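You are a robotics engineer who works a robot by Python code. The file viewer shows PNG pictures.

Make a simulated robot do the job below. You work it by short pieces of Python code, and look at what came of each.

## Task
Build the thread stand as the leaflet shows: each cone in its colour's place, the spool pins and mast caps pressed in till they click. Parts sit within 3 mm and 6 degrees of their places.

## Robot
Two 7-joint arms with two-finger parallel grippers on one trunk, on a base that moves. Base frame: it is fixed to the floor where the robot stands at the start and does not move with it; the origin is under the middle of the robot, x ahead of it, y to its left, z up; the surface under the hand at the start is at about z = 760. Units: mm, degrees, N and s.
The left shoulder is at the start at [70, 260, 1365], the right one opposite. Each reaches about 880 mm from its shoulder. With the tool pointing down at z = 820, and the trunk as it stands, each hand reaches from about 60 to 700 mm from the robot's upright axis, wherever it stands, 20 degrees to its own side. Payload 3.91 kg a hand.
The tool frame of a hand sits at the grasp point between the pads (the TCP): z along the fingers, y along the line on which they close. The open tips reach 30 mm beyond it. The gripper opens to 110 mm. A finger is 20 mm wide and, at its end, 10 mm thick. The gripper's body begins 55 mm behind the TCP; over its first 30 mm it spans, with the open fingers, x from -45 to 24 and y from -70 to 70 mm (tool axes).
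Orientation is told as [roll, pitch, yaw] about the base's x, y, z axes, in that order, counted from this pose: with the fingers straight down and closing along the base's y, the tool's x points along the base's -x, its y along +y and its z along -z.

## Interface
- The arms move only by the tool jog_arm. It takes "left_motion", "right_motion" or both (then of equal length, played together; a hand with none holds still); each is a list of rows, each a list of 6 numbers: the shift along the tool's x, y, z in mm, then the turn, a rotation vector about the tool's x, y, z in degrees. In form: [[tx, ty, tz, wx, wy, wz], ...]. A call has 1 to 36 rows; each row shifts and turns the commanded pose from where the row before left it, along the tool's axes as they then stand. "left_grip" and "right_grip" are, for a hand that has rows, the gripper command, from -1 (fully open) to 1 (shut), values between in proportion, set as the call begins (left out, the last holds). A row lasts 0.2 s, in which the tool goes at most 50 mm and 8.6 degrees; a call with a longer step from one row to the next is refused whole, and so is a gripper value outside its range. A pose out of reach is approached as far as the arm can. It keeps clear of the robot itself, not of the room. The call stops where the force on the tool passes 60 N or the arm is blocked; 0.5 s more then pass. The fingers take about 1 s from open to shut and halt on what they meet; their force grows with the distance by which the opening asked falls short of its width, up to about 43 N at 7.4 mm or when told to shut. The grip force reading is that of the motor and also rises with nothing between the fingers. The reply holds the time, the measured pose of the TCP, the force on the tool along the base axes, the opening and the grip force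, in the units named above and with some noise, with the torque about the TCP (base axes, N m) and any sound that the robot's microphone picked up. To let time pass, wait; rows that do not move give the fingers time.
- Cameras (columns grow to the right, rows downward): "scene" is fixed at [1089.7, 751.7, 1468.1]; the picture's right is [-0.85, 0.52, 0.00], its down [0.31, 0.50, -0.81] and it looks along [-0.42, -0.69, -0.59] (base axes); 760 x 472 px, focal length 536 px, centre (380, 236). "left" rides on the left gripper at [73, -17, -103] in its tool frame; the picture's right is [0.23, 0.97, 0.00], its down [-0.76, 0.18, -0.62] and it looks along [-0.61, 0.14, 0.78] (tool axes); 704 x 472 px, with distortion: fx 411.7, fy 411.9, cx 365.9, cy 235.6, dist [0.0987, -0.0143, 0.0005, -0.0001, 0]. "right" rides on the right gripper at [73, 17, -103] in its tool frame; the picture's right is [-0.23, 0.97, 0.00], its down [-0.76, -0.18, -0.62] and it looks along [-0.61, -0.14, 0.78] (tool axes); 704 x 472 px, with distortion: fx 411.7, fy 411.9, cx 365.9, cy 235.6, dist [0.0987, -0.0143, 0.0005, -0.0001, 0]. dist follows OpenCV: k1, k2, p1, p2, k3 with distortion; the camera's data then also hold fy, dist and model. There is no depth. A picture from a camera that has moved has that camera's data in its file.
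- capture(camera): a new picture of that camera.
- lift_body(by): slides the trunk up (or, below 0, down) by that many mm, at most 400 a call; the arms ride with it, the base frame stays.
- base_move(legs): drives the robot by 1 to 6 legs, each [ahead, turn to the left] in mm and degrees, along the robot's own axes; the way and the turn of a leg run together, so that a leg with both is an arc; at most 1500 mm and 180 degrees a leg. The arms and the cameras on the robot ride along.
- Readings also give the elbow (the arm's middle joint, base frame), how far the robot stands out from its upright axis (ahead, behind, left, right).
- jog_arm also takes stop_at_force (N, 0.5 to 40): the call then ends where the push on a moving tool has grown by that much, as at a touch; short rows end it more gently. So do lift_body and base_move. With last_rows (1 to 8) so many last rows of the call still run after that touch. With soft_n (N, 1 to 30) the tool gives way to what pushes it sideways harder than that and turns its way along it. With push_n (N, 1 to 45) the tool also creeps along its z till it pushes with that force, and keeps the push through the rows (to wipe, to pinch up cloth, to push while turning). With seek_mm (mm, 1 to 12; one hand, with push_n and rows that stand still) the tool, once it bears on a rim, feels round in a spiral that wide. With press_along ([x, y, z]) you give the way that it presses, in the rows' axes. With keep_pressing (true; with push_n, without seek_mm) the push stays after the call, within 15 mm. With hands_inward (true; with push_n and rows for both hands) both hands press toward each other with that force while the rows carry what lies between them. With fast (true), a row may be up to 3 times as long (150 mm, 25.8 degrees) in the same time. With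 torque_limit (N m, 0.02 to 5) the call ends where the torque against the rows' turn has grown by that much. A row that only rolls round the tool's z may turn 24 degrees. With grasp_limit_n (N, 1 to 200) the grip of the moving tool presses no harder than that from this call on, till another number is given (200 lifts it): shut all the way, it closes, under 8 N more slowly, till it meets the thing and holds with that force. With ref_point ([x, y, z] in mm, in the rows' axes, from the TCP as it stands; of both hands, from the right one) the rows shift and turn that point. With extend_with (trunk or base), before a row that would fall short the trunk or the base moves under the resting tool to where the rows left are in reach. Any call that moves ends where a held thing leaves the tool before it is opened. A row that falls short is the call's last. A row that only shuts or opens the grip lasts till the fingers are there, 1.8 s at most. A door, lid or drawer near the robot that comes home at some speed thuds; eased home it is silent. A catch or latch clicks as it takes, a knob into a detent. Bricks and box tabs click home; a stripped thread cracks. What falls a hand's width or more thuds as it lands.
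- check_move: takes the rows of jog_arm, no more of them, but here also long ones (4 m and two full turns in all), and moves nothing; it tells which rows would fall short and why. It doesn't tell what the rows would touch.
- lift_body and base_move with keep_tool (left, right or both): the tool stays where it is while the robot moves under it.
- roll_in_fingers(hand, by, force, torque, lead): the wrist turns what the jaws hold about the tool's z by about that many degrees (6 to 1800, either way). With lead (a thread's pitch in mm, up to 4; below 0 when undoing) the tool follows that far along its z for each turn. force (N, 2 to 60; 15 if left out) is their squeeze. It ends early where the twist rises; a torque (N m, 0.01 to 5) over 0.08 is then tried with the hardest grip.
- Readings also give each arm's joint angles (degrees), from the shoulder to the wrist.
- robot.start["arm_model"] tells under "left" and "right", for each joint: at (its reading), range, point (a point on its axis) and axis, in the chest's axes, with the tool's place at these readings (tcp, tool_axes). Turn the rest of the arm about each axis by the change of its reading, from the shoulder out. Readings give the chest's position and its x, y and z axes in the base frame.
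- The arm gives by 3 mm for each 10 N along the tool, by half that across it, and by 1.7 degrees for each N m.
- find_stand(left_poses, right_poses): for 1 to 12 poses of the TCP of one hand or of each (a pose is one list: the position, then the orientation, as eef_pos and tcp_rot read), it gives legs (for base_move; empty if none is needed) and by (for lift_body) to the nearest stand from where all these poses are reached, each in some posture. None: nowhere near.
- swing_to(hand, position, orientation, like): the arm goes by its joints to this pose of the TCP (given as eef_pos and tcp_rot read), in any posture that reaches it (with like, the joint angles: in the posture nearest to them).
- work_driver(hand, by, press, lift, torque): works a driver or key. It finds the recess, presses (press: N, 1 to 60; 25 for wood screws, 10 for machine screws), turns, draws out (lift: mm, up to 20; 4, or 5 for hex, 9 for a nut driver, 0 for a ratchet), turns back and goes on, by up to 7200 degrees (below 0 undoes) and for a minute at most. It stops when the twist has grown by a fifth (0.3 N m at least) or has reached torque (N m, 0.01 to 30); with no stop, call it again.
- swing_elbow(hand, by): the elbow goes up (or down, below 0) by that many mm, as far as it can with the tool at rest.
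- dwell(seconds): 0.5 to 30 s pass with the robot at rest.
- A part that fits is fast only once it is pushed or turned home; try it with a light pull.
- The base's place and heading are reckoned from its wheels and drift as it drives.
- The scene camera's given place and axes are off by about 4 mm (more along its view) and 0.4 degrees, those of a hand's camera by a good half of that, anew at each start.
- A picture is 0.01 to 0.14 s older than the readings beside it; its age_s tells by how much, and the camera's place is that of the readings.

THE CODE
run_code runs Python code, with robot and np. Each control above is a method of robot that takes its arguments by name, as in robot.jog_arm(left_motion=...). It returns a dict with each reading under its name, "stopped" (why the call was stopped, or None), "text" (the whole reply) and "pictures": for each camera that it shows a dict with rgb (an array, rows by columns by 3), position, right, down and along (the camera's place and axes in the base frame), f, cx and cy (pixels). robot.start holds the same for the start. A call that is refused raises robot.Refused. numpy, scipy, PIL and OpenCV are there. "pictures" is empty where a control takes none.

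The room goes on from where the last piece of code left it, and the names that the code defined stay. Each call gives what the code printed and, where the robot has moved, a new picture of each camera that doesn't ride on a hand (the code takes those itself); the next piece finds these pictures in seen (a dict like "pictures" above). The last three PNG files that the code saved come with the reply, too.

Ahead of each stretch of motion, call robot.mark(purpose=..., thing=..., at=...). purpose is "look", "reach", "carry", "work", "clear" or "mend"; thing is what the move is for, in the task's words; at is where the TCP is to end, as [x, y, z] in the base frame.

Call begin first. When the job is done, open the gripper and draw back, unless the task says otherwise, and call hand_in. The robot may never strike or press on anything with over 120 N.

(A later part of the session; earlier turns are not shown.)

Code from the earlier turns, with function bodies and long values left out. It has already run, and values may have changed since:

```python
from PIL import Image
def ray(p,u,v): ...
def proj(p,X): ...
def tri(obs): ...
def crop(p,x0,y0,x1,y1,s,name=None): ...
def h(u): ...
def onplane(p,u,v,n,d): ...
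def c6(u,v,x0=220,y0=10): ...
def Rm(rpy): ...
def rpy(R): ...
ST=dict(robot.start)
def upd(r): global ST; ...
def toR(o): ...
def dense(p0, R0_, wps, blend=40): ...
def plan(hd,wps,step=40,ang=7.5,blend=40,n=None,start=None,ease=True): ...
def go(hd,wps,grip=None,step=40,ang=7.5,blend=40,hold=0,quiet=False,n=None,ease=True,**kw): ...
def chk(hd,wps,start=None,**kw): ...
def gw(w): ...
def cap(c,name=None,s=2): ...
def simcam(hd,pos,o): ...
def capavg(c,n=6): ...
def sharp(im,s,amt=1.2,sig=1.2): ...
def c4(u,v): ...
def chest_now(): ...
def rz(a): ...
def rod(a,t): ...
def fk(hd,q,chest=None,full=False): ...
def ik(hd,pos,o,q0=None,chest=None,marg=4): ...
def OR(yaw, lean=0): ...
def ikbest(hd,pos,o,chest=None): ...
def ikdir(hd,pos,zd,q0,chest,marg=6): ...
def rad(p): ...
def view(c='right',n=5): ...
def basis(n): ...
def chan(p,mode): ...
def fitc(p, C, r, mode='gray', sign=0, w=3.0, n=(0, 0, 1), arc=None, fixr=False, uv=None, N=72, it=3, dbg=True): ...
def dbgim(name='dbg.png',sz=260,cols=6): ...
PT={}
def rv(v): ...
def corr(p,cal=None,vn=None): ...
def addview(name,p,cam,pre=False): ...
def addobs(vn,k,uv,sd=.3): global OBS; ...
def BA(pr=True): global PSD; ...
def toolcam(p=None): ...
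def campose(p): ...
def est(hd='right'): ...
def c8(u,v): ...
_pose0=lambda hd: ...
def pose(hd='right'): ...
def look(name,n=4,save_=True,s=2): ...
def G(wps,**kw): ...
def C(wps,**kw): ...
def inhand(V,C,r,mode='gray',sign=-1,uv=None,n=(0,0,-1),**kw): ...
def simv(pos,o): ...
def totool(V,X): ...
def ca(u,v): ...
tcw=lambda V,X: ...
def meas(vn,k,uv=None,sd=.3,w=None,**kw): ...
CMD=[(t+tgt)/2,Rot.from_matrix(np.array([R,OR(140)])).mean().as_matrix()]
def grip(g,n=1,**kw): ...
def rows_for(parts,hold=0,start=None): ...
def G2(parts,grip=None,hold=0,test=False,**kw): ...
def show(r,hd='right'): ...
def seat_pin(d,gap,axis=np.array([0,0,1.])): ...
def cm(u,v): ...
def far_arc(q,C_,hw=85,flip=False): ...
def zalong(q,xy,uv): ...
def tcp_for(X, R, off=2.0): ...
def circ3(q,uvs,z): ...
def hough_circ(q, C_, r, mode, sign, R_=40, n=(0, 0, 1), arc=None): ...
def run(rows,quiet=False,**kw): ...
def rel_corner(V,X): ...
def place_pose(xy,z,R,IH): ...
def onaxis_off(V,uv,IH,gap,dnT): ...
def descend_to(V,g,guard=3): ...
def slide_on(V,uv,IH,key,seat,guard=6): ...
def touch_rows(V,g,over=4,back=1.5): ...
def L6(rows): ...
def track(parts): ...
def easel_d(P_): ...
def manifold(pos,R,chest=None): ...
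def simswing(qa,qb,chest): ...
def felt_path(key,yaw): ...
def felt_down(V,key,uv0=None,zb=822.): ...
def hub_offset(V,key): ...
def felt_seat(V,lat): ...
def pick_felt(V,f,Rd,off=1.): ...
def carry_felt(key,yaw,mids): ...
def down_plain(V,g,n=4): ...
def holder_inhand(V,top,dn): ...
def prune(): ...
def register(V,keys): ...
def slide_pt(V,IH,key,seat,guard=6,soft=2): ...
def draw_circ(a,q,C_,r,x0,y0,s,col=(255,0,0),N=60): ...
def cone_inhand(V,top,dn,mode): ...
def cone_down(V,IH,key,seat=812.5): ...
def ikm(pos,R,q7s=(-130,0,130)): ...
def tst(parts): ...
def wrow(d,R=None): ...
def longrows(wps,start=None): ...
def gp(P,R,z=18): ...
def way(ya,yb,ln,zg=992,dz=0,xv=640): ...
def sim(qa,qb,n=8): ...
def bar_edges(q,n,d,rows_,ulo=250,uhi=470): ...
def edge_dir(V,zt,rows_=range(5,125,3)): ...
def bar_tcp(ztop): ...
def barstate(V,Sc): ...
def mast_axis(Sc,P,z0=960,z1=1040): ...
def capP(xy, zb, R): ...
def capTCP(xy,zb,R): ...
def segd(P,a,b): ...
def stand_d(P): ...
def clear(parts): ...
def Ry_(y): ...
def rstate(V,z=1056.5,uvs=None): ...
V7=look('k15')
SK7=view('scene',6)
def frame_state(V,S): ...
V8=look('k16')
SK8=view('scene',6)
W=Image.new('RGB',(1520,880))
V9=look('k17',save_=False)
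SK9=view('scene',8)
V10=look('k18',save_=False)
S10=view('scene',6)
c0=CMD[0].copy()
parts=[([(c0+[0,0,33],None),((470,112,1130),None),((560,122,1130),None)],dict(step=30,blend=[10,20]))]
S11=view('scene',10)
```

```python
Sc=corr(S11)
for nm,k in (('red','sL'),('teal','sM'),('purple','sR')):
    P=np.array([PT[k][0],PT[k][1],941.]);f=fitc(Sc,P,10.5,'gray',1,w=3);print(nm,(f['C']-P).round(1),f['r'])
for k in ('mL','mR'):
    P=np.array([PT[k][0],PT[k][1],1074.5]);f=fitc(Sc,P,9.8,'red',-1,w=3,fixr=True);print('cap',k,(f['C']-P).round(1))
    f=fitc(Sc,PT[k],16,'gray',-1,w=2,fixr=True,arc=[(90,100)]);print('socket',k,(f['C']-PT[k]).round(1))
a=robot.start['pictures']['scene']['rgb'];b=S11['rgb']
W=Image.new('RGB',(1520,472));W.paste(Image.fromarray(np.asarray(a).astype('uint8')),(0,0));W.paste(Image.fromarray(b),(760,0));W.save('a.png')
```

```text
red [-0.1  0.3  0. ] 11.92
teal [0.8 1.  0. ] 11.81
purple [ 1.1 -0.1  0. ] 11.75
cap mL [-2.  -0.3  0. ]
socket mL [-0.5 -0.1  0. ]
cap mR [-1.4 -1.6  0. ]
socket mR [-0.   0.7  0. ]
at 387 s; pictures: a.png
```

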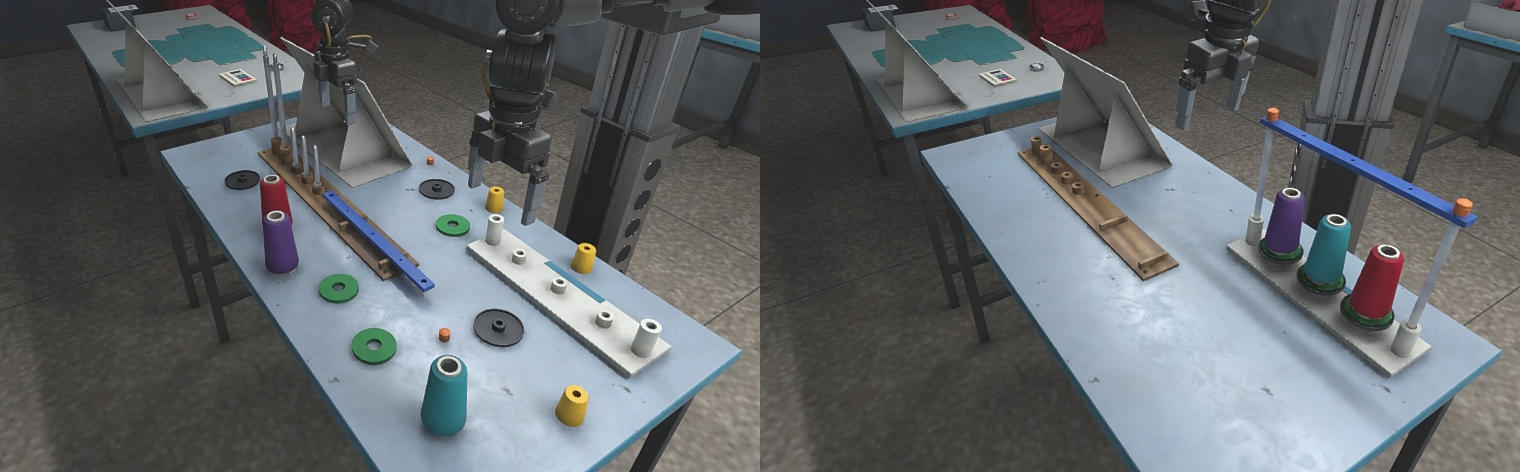

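Request:
hand_in()

```text
Handed in.
```

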